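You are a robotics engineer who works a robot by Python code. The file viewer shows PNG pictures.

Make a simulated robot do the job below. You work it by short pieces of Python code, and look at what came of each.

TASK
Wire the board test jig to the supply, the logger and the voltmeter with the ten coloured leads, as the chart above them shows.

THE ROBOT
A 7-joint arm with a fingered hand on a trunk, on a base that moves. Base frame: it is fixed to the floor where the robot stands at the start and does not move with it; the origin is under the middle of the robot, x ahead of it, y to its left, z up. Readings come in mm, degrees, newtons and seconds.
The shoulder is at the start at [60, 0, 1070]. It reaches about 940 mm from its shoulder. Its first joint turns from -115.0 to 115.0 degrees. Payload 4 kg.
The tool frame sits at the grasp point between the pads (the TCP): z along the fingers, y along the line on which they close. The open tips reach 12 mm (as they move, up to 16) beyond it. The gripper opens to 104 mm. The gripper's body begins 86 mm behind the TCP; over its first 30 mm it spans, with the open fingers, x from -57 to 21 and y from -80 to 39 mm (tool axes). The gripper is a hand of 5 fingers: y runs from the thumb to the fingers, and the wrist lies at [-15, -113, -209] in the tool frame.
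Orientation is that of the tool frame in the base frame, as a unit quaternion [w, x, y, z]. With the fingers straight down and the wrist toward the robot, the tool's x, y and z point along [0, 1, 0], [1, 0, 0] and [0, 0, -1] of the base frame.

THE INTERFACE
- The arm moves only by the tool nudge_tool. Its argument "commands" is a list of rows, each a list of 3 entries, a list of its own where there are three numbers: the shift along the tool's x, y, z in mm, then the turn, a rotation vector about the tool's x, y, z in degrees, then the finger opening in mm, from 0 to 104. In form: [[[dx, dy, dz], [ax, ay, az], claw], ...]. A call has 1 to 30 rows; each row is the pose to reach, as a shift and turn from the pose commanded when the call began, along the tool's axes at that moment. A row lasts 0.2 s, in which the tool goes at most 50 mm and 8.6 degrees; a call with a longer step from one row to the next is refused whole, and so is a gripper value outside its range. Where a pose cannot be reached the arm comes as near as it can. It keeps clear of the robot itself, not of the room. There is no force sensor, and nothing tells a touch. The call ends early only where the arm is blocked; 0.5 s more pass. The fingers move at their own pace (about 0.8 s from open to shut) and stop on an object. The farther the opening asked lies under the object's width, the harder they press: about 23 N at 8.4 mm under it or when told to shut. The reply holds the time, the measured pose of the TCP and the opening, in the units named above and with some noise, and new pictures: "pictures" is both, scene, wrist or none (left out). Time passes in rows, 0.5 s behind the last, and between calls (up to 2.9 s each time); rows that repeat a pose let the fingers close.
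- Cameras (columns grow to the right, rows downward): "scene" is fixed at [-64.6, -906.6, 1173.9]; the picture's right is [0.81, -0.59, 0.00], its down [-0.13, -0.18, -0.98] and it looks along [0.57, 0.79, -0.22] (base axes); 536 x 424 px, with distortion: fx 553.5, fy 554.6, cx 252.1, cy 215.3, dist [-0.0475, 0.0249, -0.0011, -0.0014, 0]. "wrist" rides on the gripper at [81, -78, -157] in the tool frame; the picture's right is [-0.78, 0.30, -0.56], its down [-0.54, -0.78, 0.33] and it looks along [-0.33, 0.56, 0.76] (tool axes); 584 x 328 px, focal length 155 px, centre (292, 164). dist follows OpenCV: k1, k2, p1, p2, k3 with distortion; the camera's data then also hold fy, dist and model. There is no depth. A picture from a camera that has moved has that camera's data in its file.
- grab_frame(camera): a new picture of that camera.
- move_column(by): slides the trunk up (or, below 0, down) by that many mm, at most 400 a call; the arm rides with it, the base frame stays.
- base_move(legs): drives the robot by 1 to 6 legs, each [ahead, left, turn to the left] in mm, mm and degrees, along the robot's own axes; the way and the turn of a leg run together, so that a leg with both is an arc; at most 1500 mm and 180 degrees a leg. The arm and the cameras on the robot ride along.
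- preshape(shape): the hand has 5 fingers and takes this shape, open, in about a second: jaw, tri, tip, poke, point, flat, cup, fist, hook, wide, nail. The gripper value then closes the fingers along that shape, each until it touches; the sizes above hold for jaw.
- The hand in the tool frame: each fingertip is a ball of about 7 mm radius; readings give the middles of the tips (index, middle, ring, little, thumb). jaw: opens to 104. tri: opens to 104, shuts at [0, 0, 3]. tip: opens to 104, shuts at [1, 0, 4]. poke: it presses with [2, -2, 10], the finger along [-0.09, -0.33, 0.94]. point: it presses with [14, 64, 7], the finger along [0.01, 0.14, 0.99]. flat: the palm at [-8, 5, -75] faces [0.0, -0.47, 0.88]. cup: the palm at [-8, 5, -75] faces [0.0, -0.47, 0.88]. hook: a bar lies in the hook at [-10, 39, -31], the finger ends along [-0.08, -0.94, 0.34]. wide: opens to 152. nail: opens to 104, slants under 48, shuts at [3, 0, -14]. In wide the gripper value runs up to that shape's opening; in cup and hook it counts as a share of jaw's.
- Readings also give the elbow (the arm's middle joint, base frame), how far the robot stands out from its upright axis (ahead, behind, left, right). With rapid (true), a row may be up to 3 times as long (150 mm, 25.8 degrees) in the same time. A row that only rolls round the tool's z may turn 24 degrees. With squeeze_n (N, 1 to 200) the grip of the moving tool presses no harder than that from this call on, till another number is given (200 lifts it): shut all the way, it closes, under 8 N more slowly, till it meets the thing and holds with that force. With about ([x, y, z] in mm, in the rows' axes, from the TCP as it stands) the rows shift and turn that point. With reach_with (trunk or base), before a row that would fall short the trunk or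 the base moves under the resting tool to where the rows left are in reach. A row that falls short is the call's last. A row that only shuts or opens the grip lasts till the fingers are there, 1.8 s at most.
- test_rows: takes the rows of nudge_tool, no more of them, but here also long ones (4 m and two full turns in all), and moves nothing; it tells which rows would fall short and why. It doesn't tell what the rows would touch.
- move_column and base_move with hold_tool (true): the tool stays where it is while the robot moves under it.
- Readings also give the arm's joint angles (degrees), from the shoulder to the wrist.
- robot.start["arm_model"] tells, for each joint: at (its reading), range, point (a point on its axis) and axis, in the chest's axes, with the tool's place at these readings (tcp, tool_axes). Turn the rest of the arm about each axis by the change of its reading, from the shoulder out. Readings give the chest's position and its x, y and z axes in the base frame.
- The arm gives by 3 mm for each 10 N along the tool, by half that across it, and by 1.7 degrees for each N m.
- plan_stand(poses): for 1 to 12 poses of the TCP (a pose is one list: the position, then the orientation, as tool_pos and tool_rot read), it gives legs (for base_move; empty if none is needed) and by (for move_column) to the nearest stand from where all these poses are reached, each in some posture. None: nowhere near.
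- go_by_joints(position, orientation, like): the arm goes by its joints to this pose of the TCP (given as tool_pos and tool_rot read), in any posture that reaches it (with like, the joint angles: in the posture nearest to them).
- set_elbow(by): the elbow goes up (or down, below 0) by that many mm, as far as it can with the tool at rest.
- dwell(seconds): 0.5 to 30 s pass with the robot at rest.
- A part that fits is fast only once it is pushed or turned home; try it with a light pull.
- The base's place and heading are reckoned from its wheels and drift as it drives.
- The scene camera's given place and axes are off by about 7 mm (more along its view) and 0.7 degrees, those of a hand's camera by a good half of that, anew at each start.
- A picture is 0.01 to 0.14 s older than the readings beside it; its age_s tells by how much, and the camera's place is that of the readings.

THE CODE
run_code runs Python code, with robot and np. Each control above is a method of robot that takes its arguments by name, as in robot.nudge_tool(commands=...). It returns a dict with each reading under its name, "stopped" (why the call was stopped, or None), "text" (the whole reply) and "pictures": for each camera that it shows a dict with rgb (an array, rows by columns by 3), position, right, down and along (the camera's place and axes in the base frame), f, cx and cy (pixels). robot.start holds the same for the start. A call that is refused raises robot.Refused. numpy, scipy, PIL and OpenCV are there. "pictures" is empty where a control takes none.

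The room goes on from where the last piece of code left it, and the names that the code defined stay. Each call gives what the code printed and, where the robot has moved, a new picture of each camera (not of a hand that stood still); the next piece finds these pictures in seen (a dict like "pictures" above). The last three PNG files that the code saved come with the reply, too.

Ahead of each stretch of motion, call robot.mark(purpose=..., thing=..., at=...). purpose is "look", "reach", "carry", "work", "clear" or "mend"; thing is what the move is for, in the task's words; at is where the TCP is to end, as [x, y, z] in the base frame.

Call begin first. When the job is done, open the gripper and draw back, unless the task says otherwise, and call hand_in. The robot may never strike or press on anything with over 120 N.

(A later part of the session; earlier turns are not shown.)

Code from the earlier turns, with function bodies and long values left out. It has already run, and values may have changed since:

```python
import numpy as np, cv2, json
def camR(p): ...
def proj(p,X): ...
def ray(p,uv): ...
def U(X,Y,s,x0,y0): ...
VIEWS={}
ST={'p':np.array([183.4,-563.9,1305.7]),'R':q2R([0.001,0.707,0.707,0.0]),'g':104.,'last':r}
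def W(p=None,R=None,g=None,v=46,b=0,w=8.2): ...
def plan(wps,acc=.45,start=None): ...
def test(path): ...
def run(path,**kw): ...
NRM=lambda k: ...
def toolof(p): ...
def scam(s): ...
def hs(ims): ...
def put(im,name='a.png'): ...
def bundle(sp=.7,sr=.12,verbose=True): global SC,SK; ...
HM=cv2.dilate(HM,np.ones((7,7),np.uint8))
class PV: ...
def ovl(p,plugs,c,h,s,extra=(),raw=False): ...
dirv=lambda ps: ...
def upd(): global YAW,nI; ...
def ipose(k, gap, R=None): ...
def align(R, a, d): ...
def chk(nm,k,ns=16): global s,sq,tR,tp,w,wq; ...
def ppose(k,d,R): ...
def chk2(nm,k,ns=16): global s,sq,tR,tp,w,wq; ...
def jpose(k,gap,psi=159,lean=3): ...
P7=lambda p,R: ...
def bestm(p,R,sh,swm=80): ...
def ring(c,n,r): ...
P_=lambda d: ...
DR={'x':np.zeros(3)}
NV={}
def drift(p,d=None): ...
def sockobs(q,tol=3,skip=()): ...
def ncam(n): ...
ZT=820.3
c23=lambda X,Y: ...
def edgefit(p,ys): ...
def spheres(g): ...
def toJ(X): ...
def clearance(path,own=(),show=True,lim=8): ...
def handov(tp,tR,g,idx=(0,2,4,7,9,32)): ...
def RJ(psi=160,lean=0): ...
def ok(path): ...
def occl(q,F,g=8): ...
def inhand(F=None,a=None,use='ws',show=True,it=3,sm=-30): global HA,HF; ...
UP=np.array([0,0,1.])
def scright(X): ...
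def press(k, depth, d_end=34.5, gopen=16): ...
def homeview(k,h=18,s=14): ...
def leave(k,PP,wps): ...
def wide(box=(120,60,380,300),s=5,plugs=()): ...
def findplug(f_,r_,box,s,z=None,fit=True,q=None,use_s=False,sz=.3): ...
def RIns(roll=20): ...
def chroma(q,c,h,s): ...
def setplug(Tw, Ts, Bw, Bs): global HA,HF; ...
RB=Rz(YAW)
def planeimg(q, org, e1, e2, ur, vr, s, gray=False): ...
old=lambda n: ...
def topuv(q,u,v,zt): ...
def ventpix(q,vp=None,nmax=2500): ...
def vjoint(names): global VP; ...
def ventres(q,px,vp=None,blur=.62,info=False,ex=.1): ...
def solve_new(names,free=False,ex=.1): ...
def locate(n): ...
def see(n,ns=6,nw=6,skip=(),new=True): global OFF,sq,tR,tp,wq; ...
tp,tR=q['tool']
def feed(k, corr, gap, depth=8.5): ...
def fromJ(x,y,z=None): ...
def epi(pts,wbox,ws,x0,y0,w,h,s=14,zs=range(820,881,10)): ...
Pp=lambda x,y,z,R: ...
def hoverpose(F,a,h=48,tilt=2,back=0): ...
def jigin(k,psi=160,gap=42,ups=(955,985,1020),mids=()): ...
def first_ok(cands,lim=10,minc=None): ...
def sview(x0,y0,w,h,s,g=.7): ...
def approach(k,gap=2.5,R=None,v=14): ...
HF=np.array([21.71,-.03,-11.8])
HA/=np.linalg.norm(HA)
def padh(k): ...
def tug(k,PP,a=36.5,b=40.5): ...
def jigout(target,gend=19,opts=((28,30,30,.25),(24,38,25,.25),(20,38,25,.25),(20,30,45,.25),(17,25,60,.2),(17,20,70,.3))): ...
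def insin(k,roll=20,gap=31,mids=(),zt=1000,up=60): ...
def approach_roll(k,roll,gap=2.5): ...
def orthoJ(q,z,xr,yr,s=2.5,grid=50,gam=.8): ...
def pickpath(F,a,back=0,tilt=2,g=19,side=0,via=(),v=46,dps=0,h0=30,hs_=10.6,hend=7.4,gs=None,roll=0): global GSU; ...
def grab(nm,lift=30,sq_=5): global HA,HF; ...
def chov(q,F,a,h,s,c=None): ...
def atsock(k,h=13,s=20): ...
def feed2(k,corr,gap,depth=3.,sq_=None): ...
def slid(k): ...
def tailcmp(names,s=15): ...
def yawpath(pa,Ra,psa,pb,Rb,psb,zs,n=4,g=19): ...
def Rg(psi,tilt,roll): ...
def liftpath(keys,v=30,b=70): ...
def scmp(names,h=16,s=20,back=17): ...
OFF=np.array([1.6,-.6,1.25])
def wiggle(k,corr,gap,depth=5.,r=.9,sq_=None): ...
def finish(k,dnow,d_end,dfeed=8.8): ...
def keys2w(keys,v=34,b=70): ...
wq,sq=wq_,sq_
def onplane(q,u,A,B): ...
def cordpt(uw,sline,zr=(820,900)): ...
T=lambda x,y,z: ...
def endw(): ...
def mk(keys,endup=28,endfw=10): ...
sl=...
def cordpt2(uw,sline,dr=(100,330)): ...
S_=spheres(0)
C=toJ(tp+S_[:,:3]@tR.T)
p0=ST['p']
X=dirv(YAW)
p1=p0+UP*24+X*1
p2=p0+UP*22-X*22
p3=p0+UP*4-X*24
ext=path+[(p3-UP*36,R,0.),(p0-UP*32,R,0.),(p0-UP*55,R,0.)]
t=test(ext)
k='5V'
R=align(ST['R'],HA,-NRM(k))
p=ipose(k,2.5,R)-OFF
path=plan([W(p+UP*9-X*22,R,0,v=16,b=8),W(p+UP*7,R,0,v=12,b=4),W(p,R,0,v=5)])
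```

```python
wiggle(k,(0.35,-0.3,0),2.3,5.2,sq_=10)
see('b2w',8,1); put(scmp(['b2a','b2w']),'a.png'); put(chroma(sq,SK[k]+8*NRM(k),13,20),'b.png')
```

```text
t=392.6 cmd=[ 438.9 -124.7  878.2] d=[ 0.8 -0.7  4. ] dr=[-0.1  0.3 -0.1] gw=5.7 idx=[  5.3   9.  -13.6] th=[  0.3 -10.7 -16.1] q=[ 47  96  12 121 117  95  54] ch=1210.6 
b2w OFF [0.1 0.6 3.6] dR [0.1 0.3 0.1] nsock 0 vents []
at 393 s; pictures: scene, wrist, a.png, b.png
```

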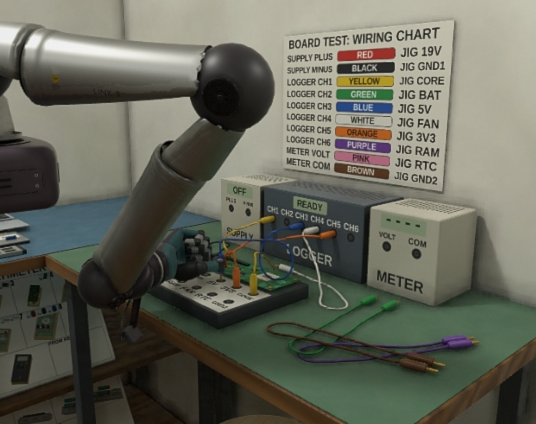

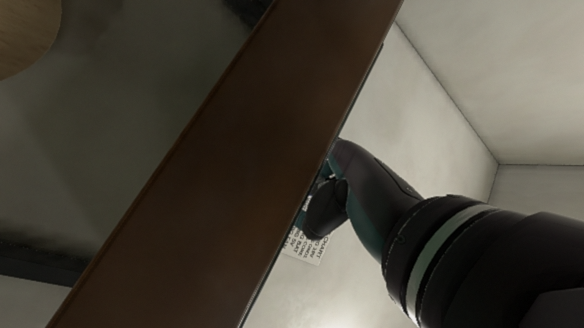

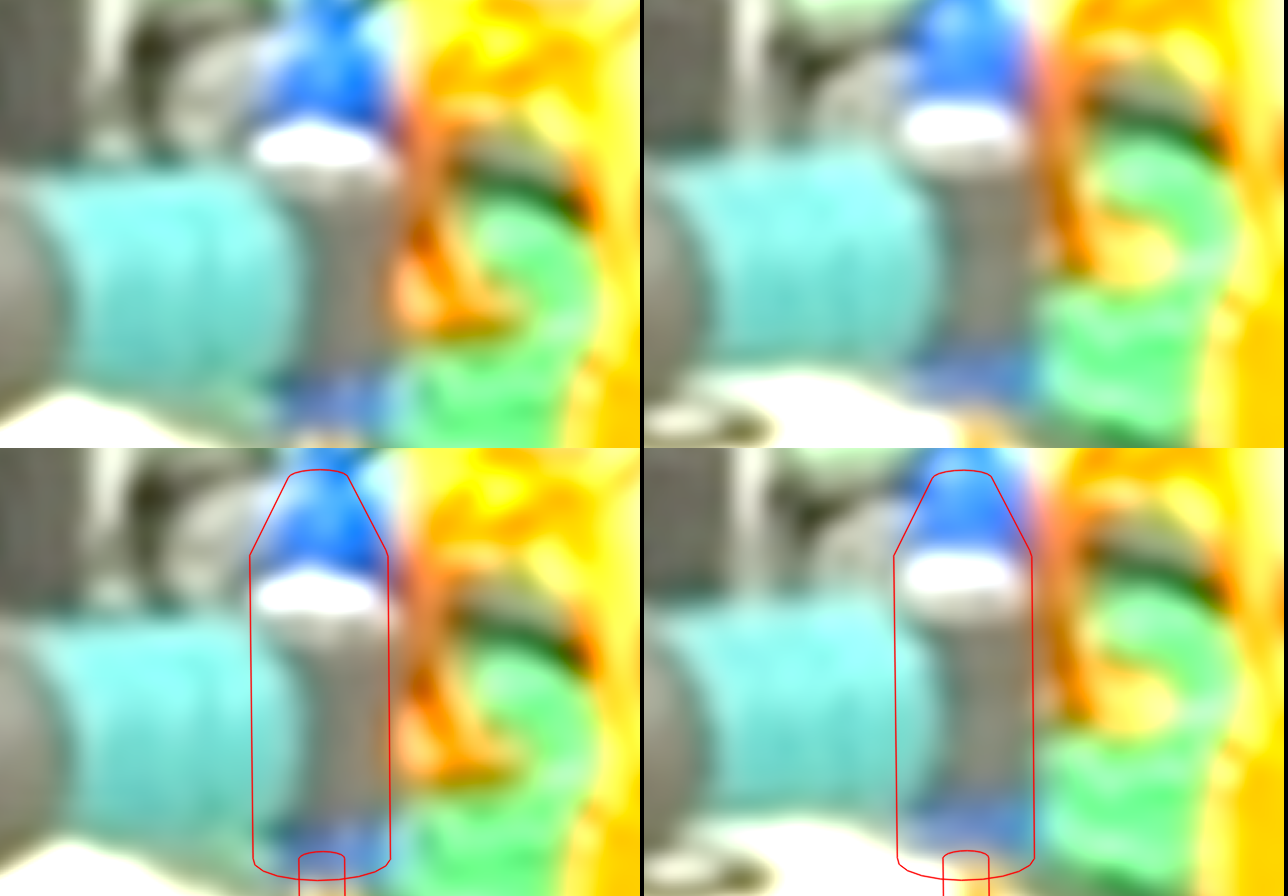

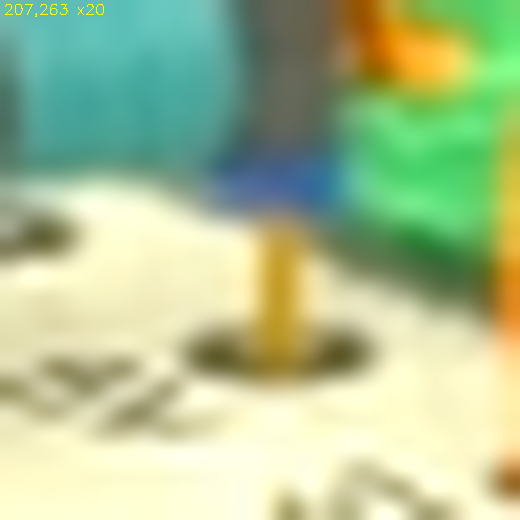

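```python
see('b2w',20,1)
def sraw(n,c,h=13,s=30,g=.9):
    s_=scam(VIEWS[n][0]); uv=proj(s_,c)[0]; M=np.array([[1/s,0,uv[0]-h-.5+.5/s],[0,1/s,uv[1]-h-.5+.5/s]])
    I=cv2.warpAffine(s_['rgbf'].astype(np.float32),M,(2*h*s,2*h*s),flags=cv2.INTER_LANCZOS4|cv2.WARP_INVERSE_MAP)
    im=(np.clip(I/np.percentile(I,99),0,1)**g*255).astype(np.uint8); return im
c=SK[k]+.7*NRM(k)
ims=[sraw(n,c+UP*6,10,28) for n in ('b2x','b2a','b2w')]
put(hs(ims))
print([n for n in VIEWS])
```

```text
b2w OFF [0.1 0.6 3.6] dR [0.1 0.3 0.1] nsock 0 vents []
['v1', 'v2', 'v3', 'v4', 'v5', 'v6', 'v7', 'v8', 'v9', 'v10', 'v11', 'v12', 'v13', 'v14', 'v15', 'v16', 'v17', 'v18', 'v19', 'v20', 'v21', 'v22', 'v23', 'v24', 'y1', 'y2', 'y3', 'y4', 'y5', 'y6', 'y7', 'y8', 'y9', 'y10', 'y11', 'y12', 'y13', 'y14', 'y15', 'y16', 'y17', 'y18', 'y19', 'o0', 'o1', 'o2', 'o3', 'o4', 'o5', 'o6', 'o7', 'o8', 'o9', 'o10', 'o11', 'o12', 'o13', 'o14', 'o15', 'o16', 'o17', 'o18', 'o19', 'o20', 'o21', 'o22', 'o23', 'o24', 'o25', 'o26', 'o27', 'b0', 'b1', 'b2', 'b3', 'b4', 'b5', 'b6', 'b7', 'b8', 'b9', 'b10', 'b11', 'b12', 'b13', 'b14', 'b15', 'b16', 'b17', 'b18', 'b19', 'b20', 'b21', 'b22', 'b23', 'b24', 'b25', 'b2x', 'b2h', 'b2h2', 'b2a', 'b2w']
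at 393 s; pictures: a.png
```

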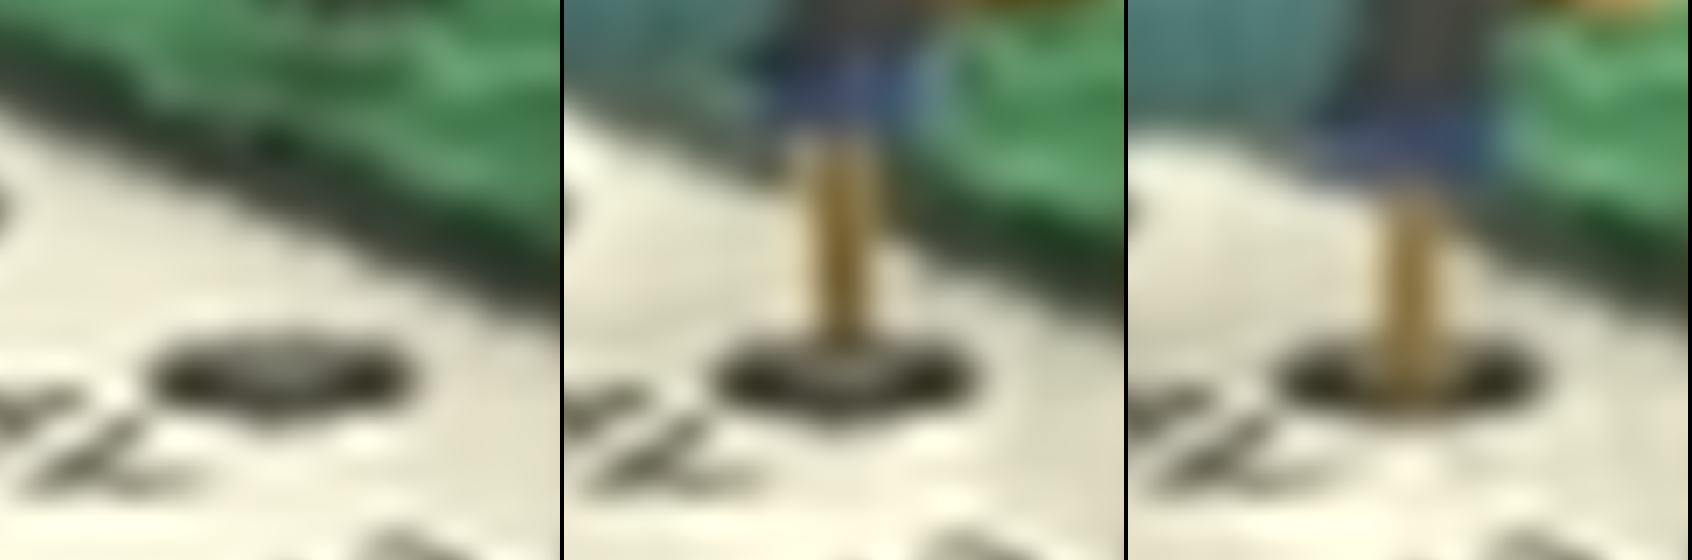

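```python
ims=[]
for n in ('b2h','b2h2'):
    q=ncam(n); 
    for kk in ('3V3','CORE'):
        ims.append(ovl(q,[(SK[kk]+.5*NRM(kk),-NRM(kk))],SK[kk]+18*NRM(kk),24,10))
    print(n,NV[n]['pv'].round(2),[o[0] for o in NV[n]['o']] if NV[n]['o'] else None)
put(hs(ims))
```

```text
b2h [ 1.11 -0.23  0.34  0.05 -0.03 -0.03] ['P', 'M', 'C']
b2h2 [ 1.1  -0.36  0.16  0.09  0.   -0.05] ['P', 'M', 'C']
at 393 s; pictures: a.png
```

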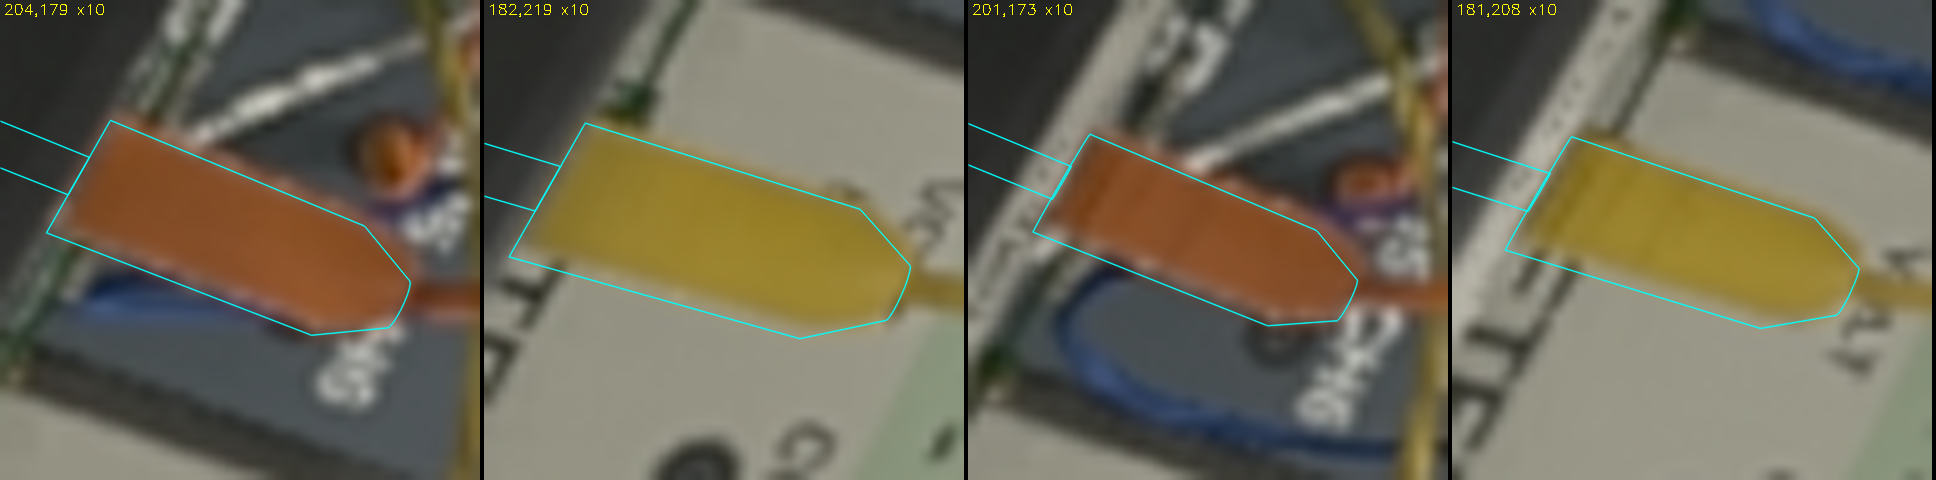

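```python
p=ST['p']+UP*32
robot.mark(purpose='mend',thing='blue plug, off the rim of 5V',at=[float(v) for v in p])
run(plan([W(p,ST['R'],0,v=14)]),squeeze_n=9)
see('b2h3',8,8); o=inhand()
put(hs([ovl(wq,[(SK[kk]+.5*NRM(kk),-NRM(kk))],SK[kk]+25*NRM(kk),20,14) for kk in ('3V3','CORE')]),'b.png')
print(toJ(tp+tR@(HF+15*HA)))
```

```text
t=393.7 cmd=[ 438.9 -124.7  910.2] d=[1.2 1.1 2.3] dr=[-0.2  0.3 -0.2] gw=5.5 idx=[  5.3   9.  -13.6] th=[  2.2 -12.1 -14.9] q=[ 48  91  13 126 118  95  54] ch=1210.6 
b2h3 OFF [0.6 0.6 1.6] dR [-0.1  0.5  0.2] nsock 0 vents []
HF [22.73 -1.83 -8.66] HA [ 1.   -0.06  0.05] tip [37.68 -2.79 -7.9 ] sd [0.54 0.17 0.24 0.24 0.49] [13.2, 9.3]
[ 1.78 -1.23 28.32]
at 394 s; pictures: scene, wrist, a.png, b.png
```

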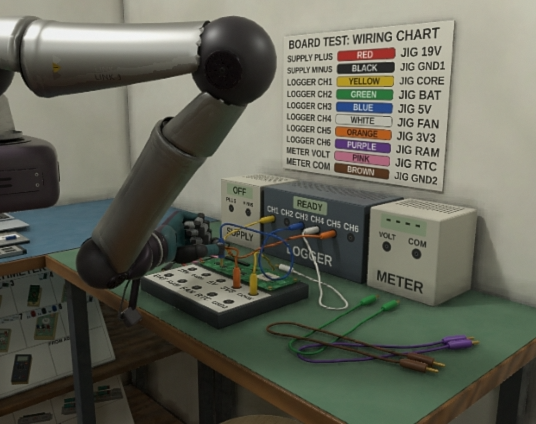

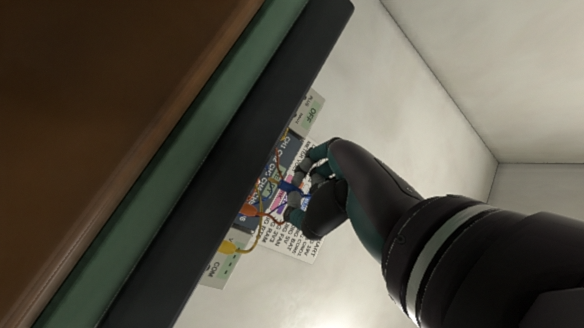

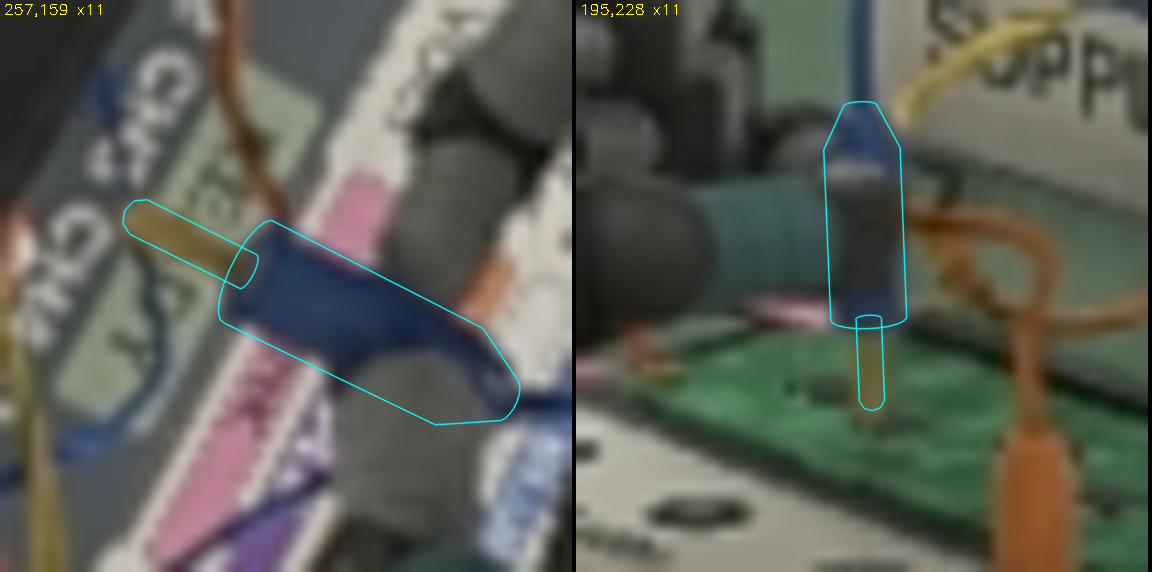

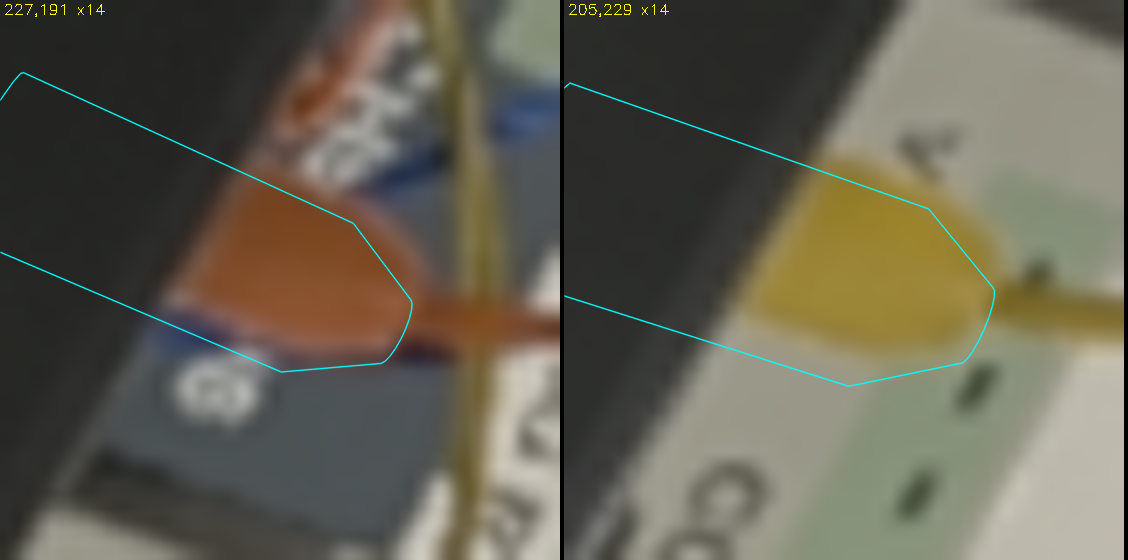

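```python
def refjig(n,keys,apply=True,show=True):
    global wq,tp,tR,OFF
    q=ncam(n); c=toJ(q['position']); Y=RB@[0,1,0]; out=[]
    for kk in keys:
        A=toJ(SK[kk]); sh=max(0,-c[2]*(A[0]+92)/(-92-c[0]))+2
        F=SK[kk]+.5*NRM(kk); a=-NRM(kk); dy=0
        for it in range(2):
            pv=PV(q,F+Y*dy,a,occl(q,F,ST['g']) if False else (),smin=-33,smax=-sh)
            ds=dy+np.arange(-2.4,2.41,.2); e=[]
            for d in ds:
                o=pv.res(F+Y*d,a); e.append(np.sum(np.sqrt(1+o*o)-1))
            e=np.array(e); i=int(np.clip(e.argmin(),1,len(e)-2)); dy=ds[i]+.1*(e[i-1]-e[i+1])/(e[i-1]-2*e[i]+e[i+1])
        out.append(dy)
    print(n,'seated plugs seem shifted by y',np.round(out,2))
    if apply:
        NV[n]['pv']=NV[n]['pv']+np.r_[-Y*np.mean(out),0,0,0]; wq=ncam(n); tp,tR=wq['tool']; OFF=tp-ST['p']; print('OFF',OFF.round(1))
        if show: put(hs([ovl(wq,[(SK[kk]+.5*NRM(kk),-NRM(kk))],SK[kk]+22*NRM(kk),20,12) for kk in keys]),'b.png')
    return out
for n in ('b2h','b2h2'): refjig(n,('3V3','CORE'),apply=False)
refjig('b2h3',('3V3','CORE')); o=inhand(); print(toJ(tp+tR@(HF+15*HA)))
print([(n,(RB.T@(ncam(n)['tool'][0]-VIEWS[n][1]['log']['cp'])).round(1)) for n in ('b2h','b2h2','b2a','b2w','b2h3')])
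print([(n,(RB.T@(VIEWS[n][1]['log']['p']-VIEWS[n][1]['log']['cp'])).round(1)) for n in ('b2h','b2h2','b2a','b2w','b2h3')], DR)
```

```text
b2h seated plugs seem shifted by y [0.69 0.8 ]
b2h2 seated plugs seem shifted by y [1.02 0.91]
b2h3 seated plugs seem shifted by y [1.49 1.82]
OFF [ 0.7 -1.1  1.6]
HF [22.98 -2.21 -9.4 ] HA [ 1.   -0.07  0.05] tip [37.93 -3.18 -8.68] sd [0.57 0.17 0.25 0.26 0.53] [13.3, 7.6]
[ 0.91 -2.9  28.08]
[('b2h', array([ 0.3, -1.5,  1.6])), ('b2h2', array([ 0.7, -0.6,  1.8])), ('b2a', array([0.1, 0.2, 2. ])), ('b2w', array([0.2, 0.6, 3.6])), ('b2h3', array([ 0.6, -1.2,  1.6]))]
[('b2h', array([ 0.9, -1. ,  1.7])), ('b2h2', array([ 0.8, -0.1,  2.4])), ('b2a', array([ 1.2, -0.7,  2.7])), ('b2w', array([ 0.7, -0.7,  4. ])), ('b2h3', array([1.3, 1. , 2.3]))] {'x': array([-0.27, -1.76,  0.2 ])}
at 394 s; pictures: b.png, a.png
```

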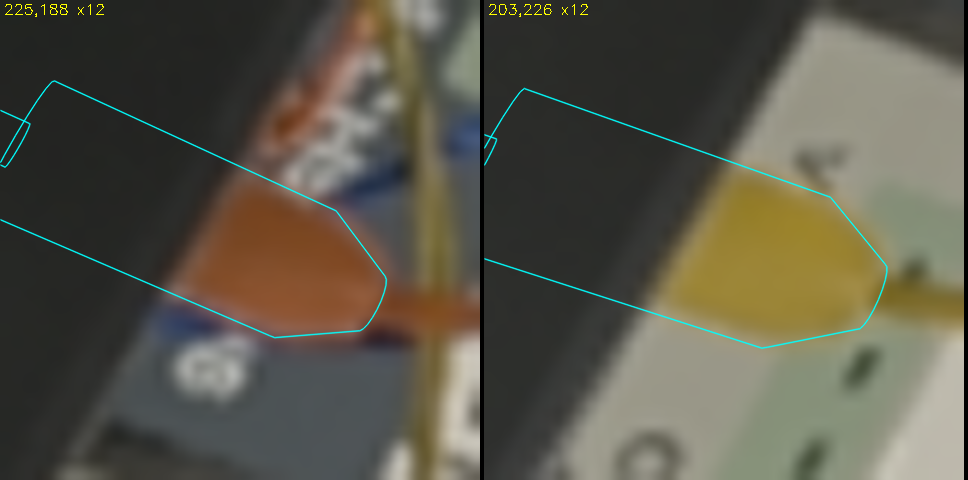

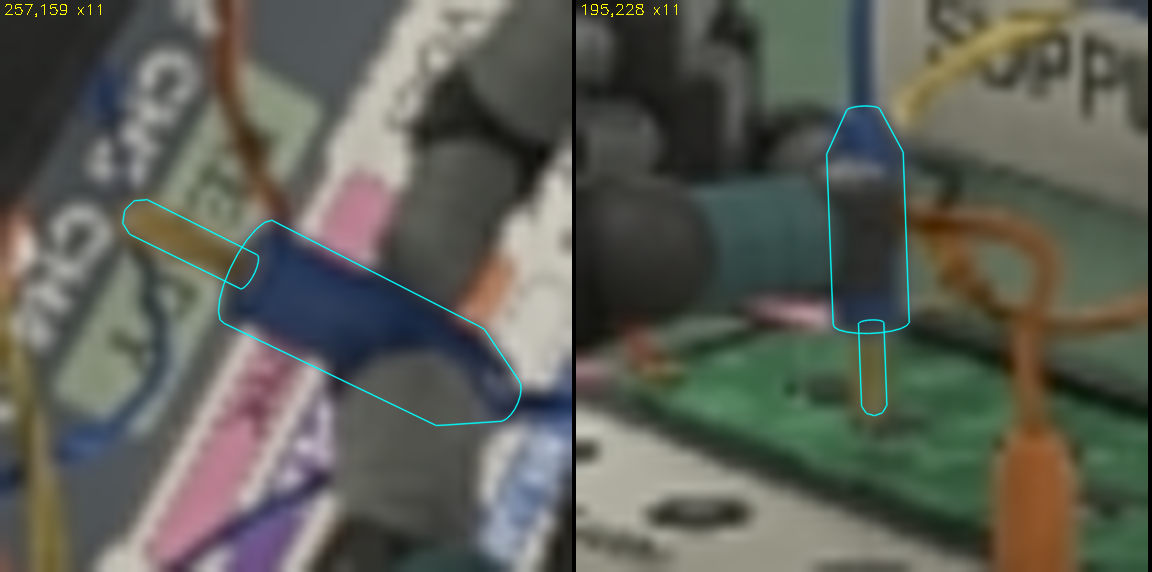

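```python
R=align(ST['R'],HA,-NRM(k)); p=ipose(k,2.5,R)-OFF-UP*.3
path=plan([W(p+UP*8,R,0,v=14,b=4),W(p,R,0,v=5)]); clearance(path,lim=8); ok(path)
robot.mark(purpose='mend',thing='blue lead plug to jig 5V, second try',at=[float(v) for v in p])
run(path); OFFk=OFF.copy()
see('b2a2',12,1); atsock(k); put(sraw('b2a2',SK[k]+UP*6.7,10,28),'b.png')
```

```text
4 rows; near: {}
t=395.0 cmd=[ 437.8 -123.4  884.9] d=[ 1.3 -1.6  3.5] dr=[ 0.   0.4 -0.1] gw=5.4 idx=[  5.3   9.  -13.6] th=[  2.2 -12.1 -14.9] q=[ 48  95  12 122 116  95  56] ch=1210.6 
b2a2 OFF [-0.2 -0.9  2.2] dR [0.1 0.3 0.1] nsock 0 vents []
tip-mouth [-1.09  0.38  2.81]
mouth px [279. 368.] tip px [266. 339.]
at 395 s; pictures: scene, wrist, a.png, b.png
```

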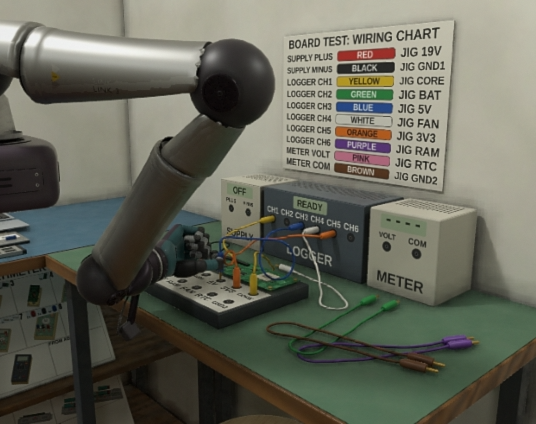

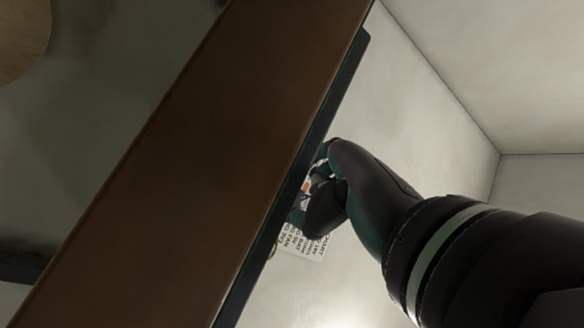

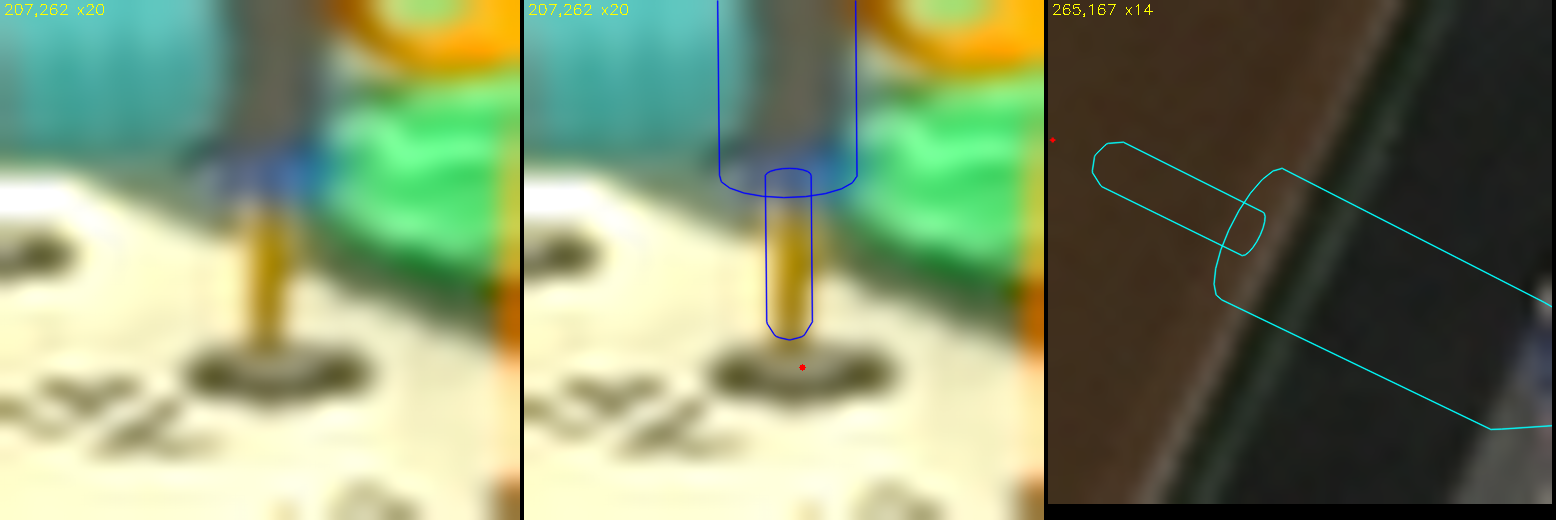

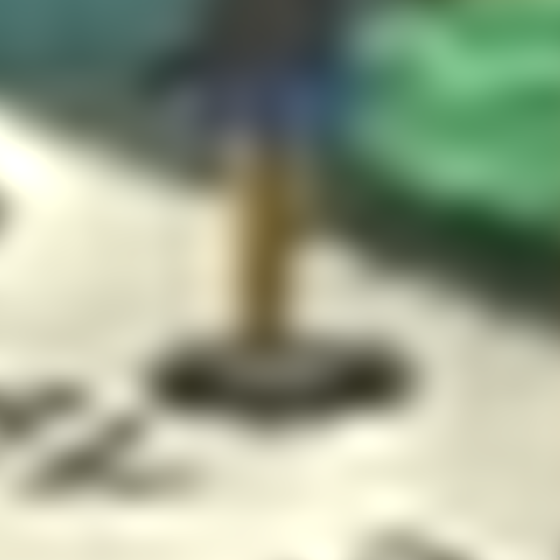

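```python
P=[]
for i in range(16):
    f=robot.grab_frame(camera='wrist')['pictures']['wrist']; f={kk:np.array(v) if kk!='rgb' else v for kk,v in f.items() if kk in('position','right','down','along')}
    P.append(toolof(drift(f))[0]-ST['p'])
P=np.array(P)@RB; print(P.mean(0).round(2),P.std(0).round(2))
for n in ('b2h','b2h2','b2a','b2h3','b2a2'): print(n,(RB.T@(toolof(drift(VIEWS[n][1]))[0]-VIEWS[n][1]['log']['cp'])).round(2))
```

```text
[-0.92 -0.22  1.49] [0. 0. 0.]
b2h [-0.76 -1.16  1.24]
b2h2 [-0.35 -0.12  1.6 ]
b2a [-0.41  1.02  1.7 ]
b2h3 [0.5  0.16 1.42]
b2a2 [-0.92 -0.22  1.49]
at 395 s; pictures: none, as the robot has not moved
```

```python
wiggle(k,(1.35,0.2,0),2.3,5.2,sq_=10)
see('b2w2',12,1); put(hs([sraw(n,SK[k]+UP*6.7,10,28) for n in ('b2a2','b2w2')]),'a.png')
```

```text
t=396.7 cmd=[ 439.1 -123.1  877.4] d=[ 1.  -0.6  1.7] dr=[ 0.   0.3 -0.1] gw=5.0 idx=[  5.3   9.  -13.6] th=[  2.2 -12.1 -14.9] q=[ 47  96  12 121 117  95  56] ch=1209.0 
b2w2 OFF [0.1 0.  1.2] dR [0.  0.3 0.2] nsock 0 vents []
at 397 s; pictures: scene, wrist, a.png
```

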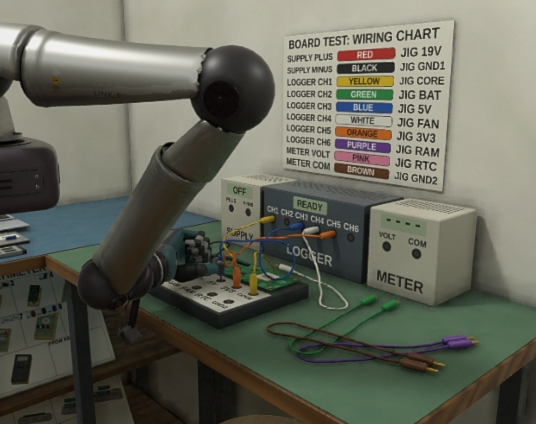

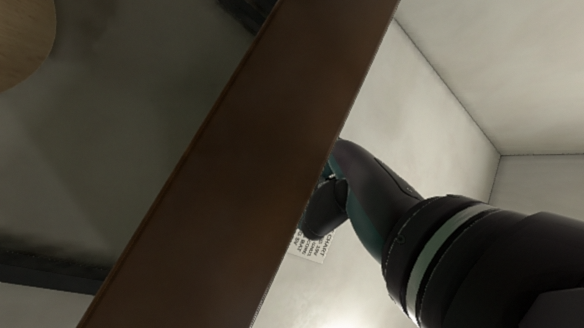

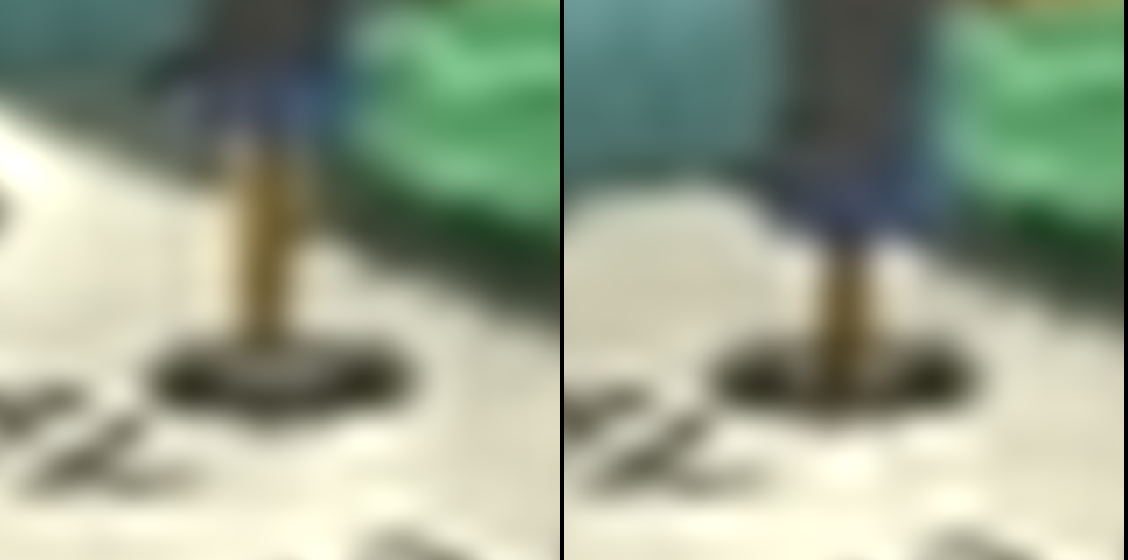

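```python
PP=finish(k,5.2,30.5); print('padh',padh(k))
see('b2p',8,1); put(hs([homeview(k),sview(195,235,50,55,9)]),'a.png')
```

```text
t=397.3 cmd=[ 439.1 -123.1  873.8] d=[0.3 0.8 3.3] dr=[-0.   0.5 -0. ] gw=5.2 idx=[  5.3   9.  -13.6] th=[  2.2 -12.1 -14.9] q=[ 47  96  12 120 117  95  56] ch=1209.0 
t=401.1 cmd=[ 443.4 -124.9  877.8] d=[ 1.2 -0.9  6.5] dr=[ 0.3  0.2 -0. ] gw=0.0 idx=[  3.9   3.6 -13.7] th=[  1.9  -9.8 -16.3] q=[ 48  95  13 121 117  94  57] ch=1209.0 
padh 35.3
b2p OFF [0.5 0.7 5. ] dR [0.1 0.1 0.1] nsock 0 vents []
at 401 s; pictures: scene, wrist, a.png
```

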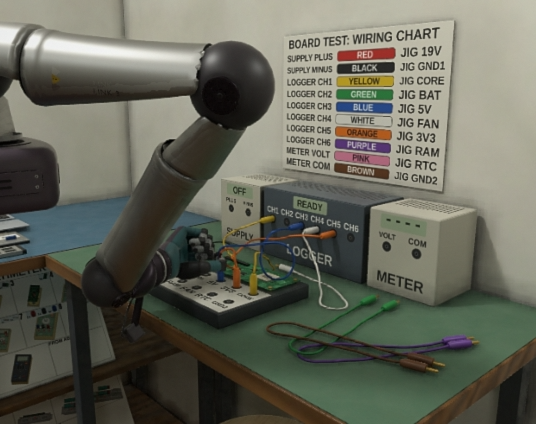

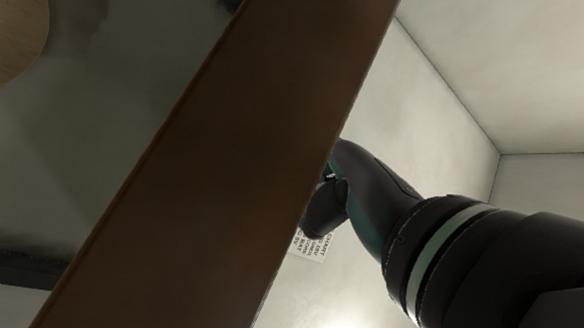

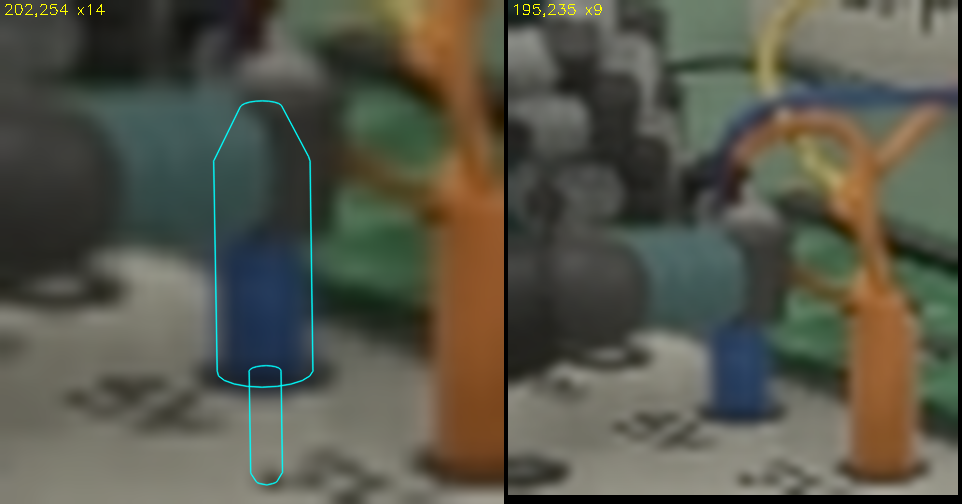

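```python
tug(k,PP,36.5,40.5)
see('b2t',8,1); put(homeview(k),'c.png')
# which stored wrist views look at the left leads
tgt=np.array([470,180,ZT])
for n,(s_,w_) in VIEWS.items():
    try:
        uv=proj(w_,tgt)[0]; dep=(tgt-w_['position'])@camR(w_)[:,2]
        if dep>50 and 20<uv[0]<564 and 20<uv[1]<308 and not HM[int(uv[1]),int(uv[0])]: print(n,uv.round(),round(np.linalg.norm(tgt-w_['position'])),np.round(w_['position']),n in NV)
    except Exception as e: print(n,e)
```

```text
t=402.1 cmd=[ 443.4 -124.9  887.8] d=[ 0.6 -0.9  1.8] dr=[ 0.1  0.3 -0.2] gw=0.0 idx=[  3.1   3.4 -13.2] th=[  2.2  -9.4 -15.3] q=[ 47  94  13 122 117  95  57] ch=1209.4 
pads after pull 40.6
b2t OFF [-0.8 -0.3  1. ] dR [0.1 0.3 0.1] nsock 0 vents []
v1 [ 69. 173.] 560 [ 371. -249. 1166.] False
v2 [ 30. 254.] 385 [ 498. -134. 1041.] False
v23 [200. 181.] 345 [ 393.  127. 1153.] False
v24 [253. 209.] 279 [ 395.  231. 1084.] True
y7 [267. 222.] 268 [ 392.  251. 1066.] True
y8 [284. 237.] 176 [420. 255. 971.] True
y9 [270. 237.] 200 [ 422.  254. 1000.] True
y13 [211. 182.] 227 [ 412.  158. 1039.] True
y15 [253. 204.] 201 [ 400.  202. 1007.] True
o0 [151. 266.] 259 [ 506.  161. 1076.] True
o1 [196. 299.] 212 [ 555.  164. 1014.] True
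o2 [ 64. 302.] 487 [ 352.   13. 1262.] True
o3 [279. 118.] 294 [258.  65. 989.] True
o11 [271. 193.] 231 [ 440.  283. 1025.] True
o12 [248. 174.] 202 [ 405.  232. 1005.] True
b0 [353.  60.] 734 [ 350. -520. 1006.] True
b1 [374.  47.] 723 [ 328. -511.  976.] True
b2 [366.  54.] 729 [ 328. -510. 1005.] True
at 402 s; pictures: scene, wrist, c.png
```

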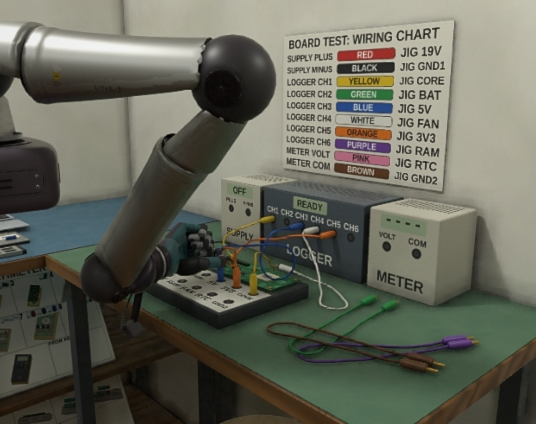

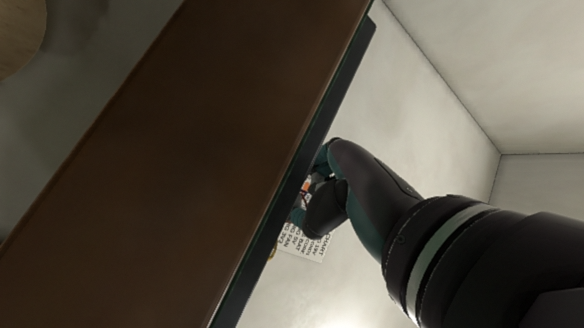

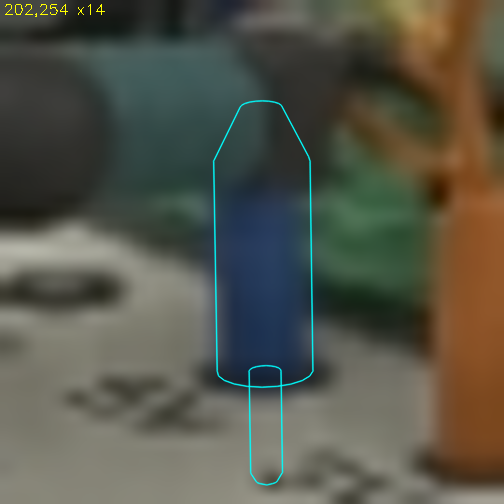

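```python
ims=[orthoJ(ncam(n),ZT+2,(-150,240),(90,460),s=2.4) for n in ('o12','o11')]
put(hs(ims),'a.png')
ims=[orthoJ(ncam(n),ZT+2,(-150,240),(90,460),s=2.4) for n in ('o3','y15')]
put(hs(ims),'b.png')
s_=scam(VIEWS['b2x'][0]); put(cv2.resize((255*(s_['rgbf'][220:290,85:245]/255)**.7).astype(np.uint8),None,fx=10,fy=10,interpolation=cv2.INTER_LANCZOS4),'c.png')
```

```text
at 402 s; pictures: a.png, b.png, c.png
```

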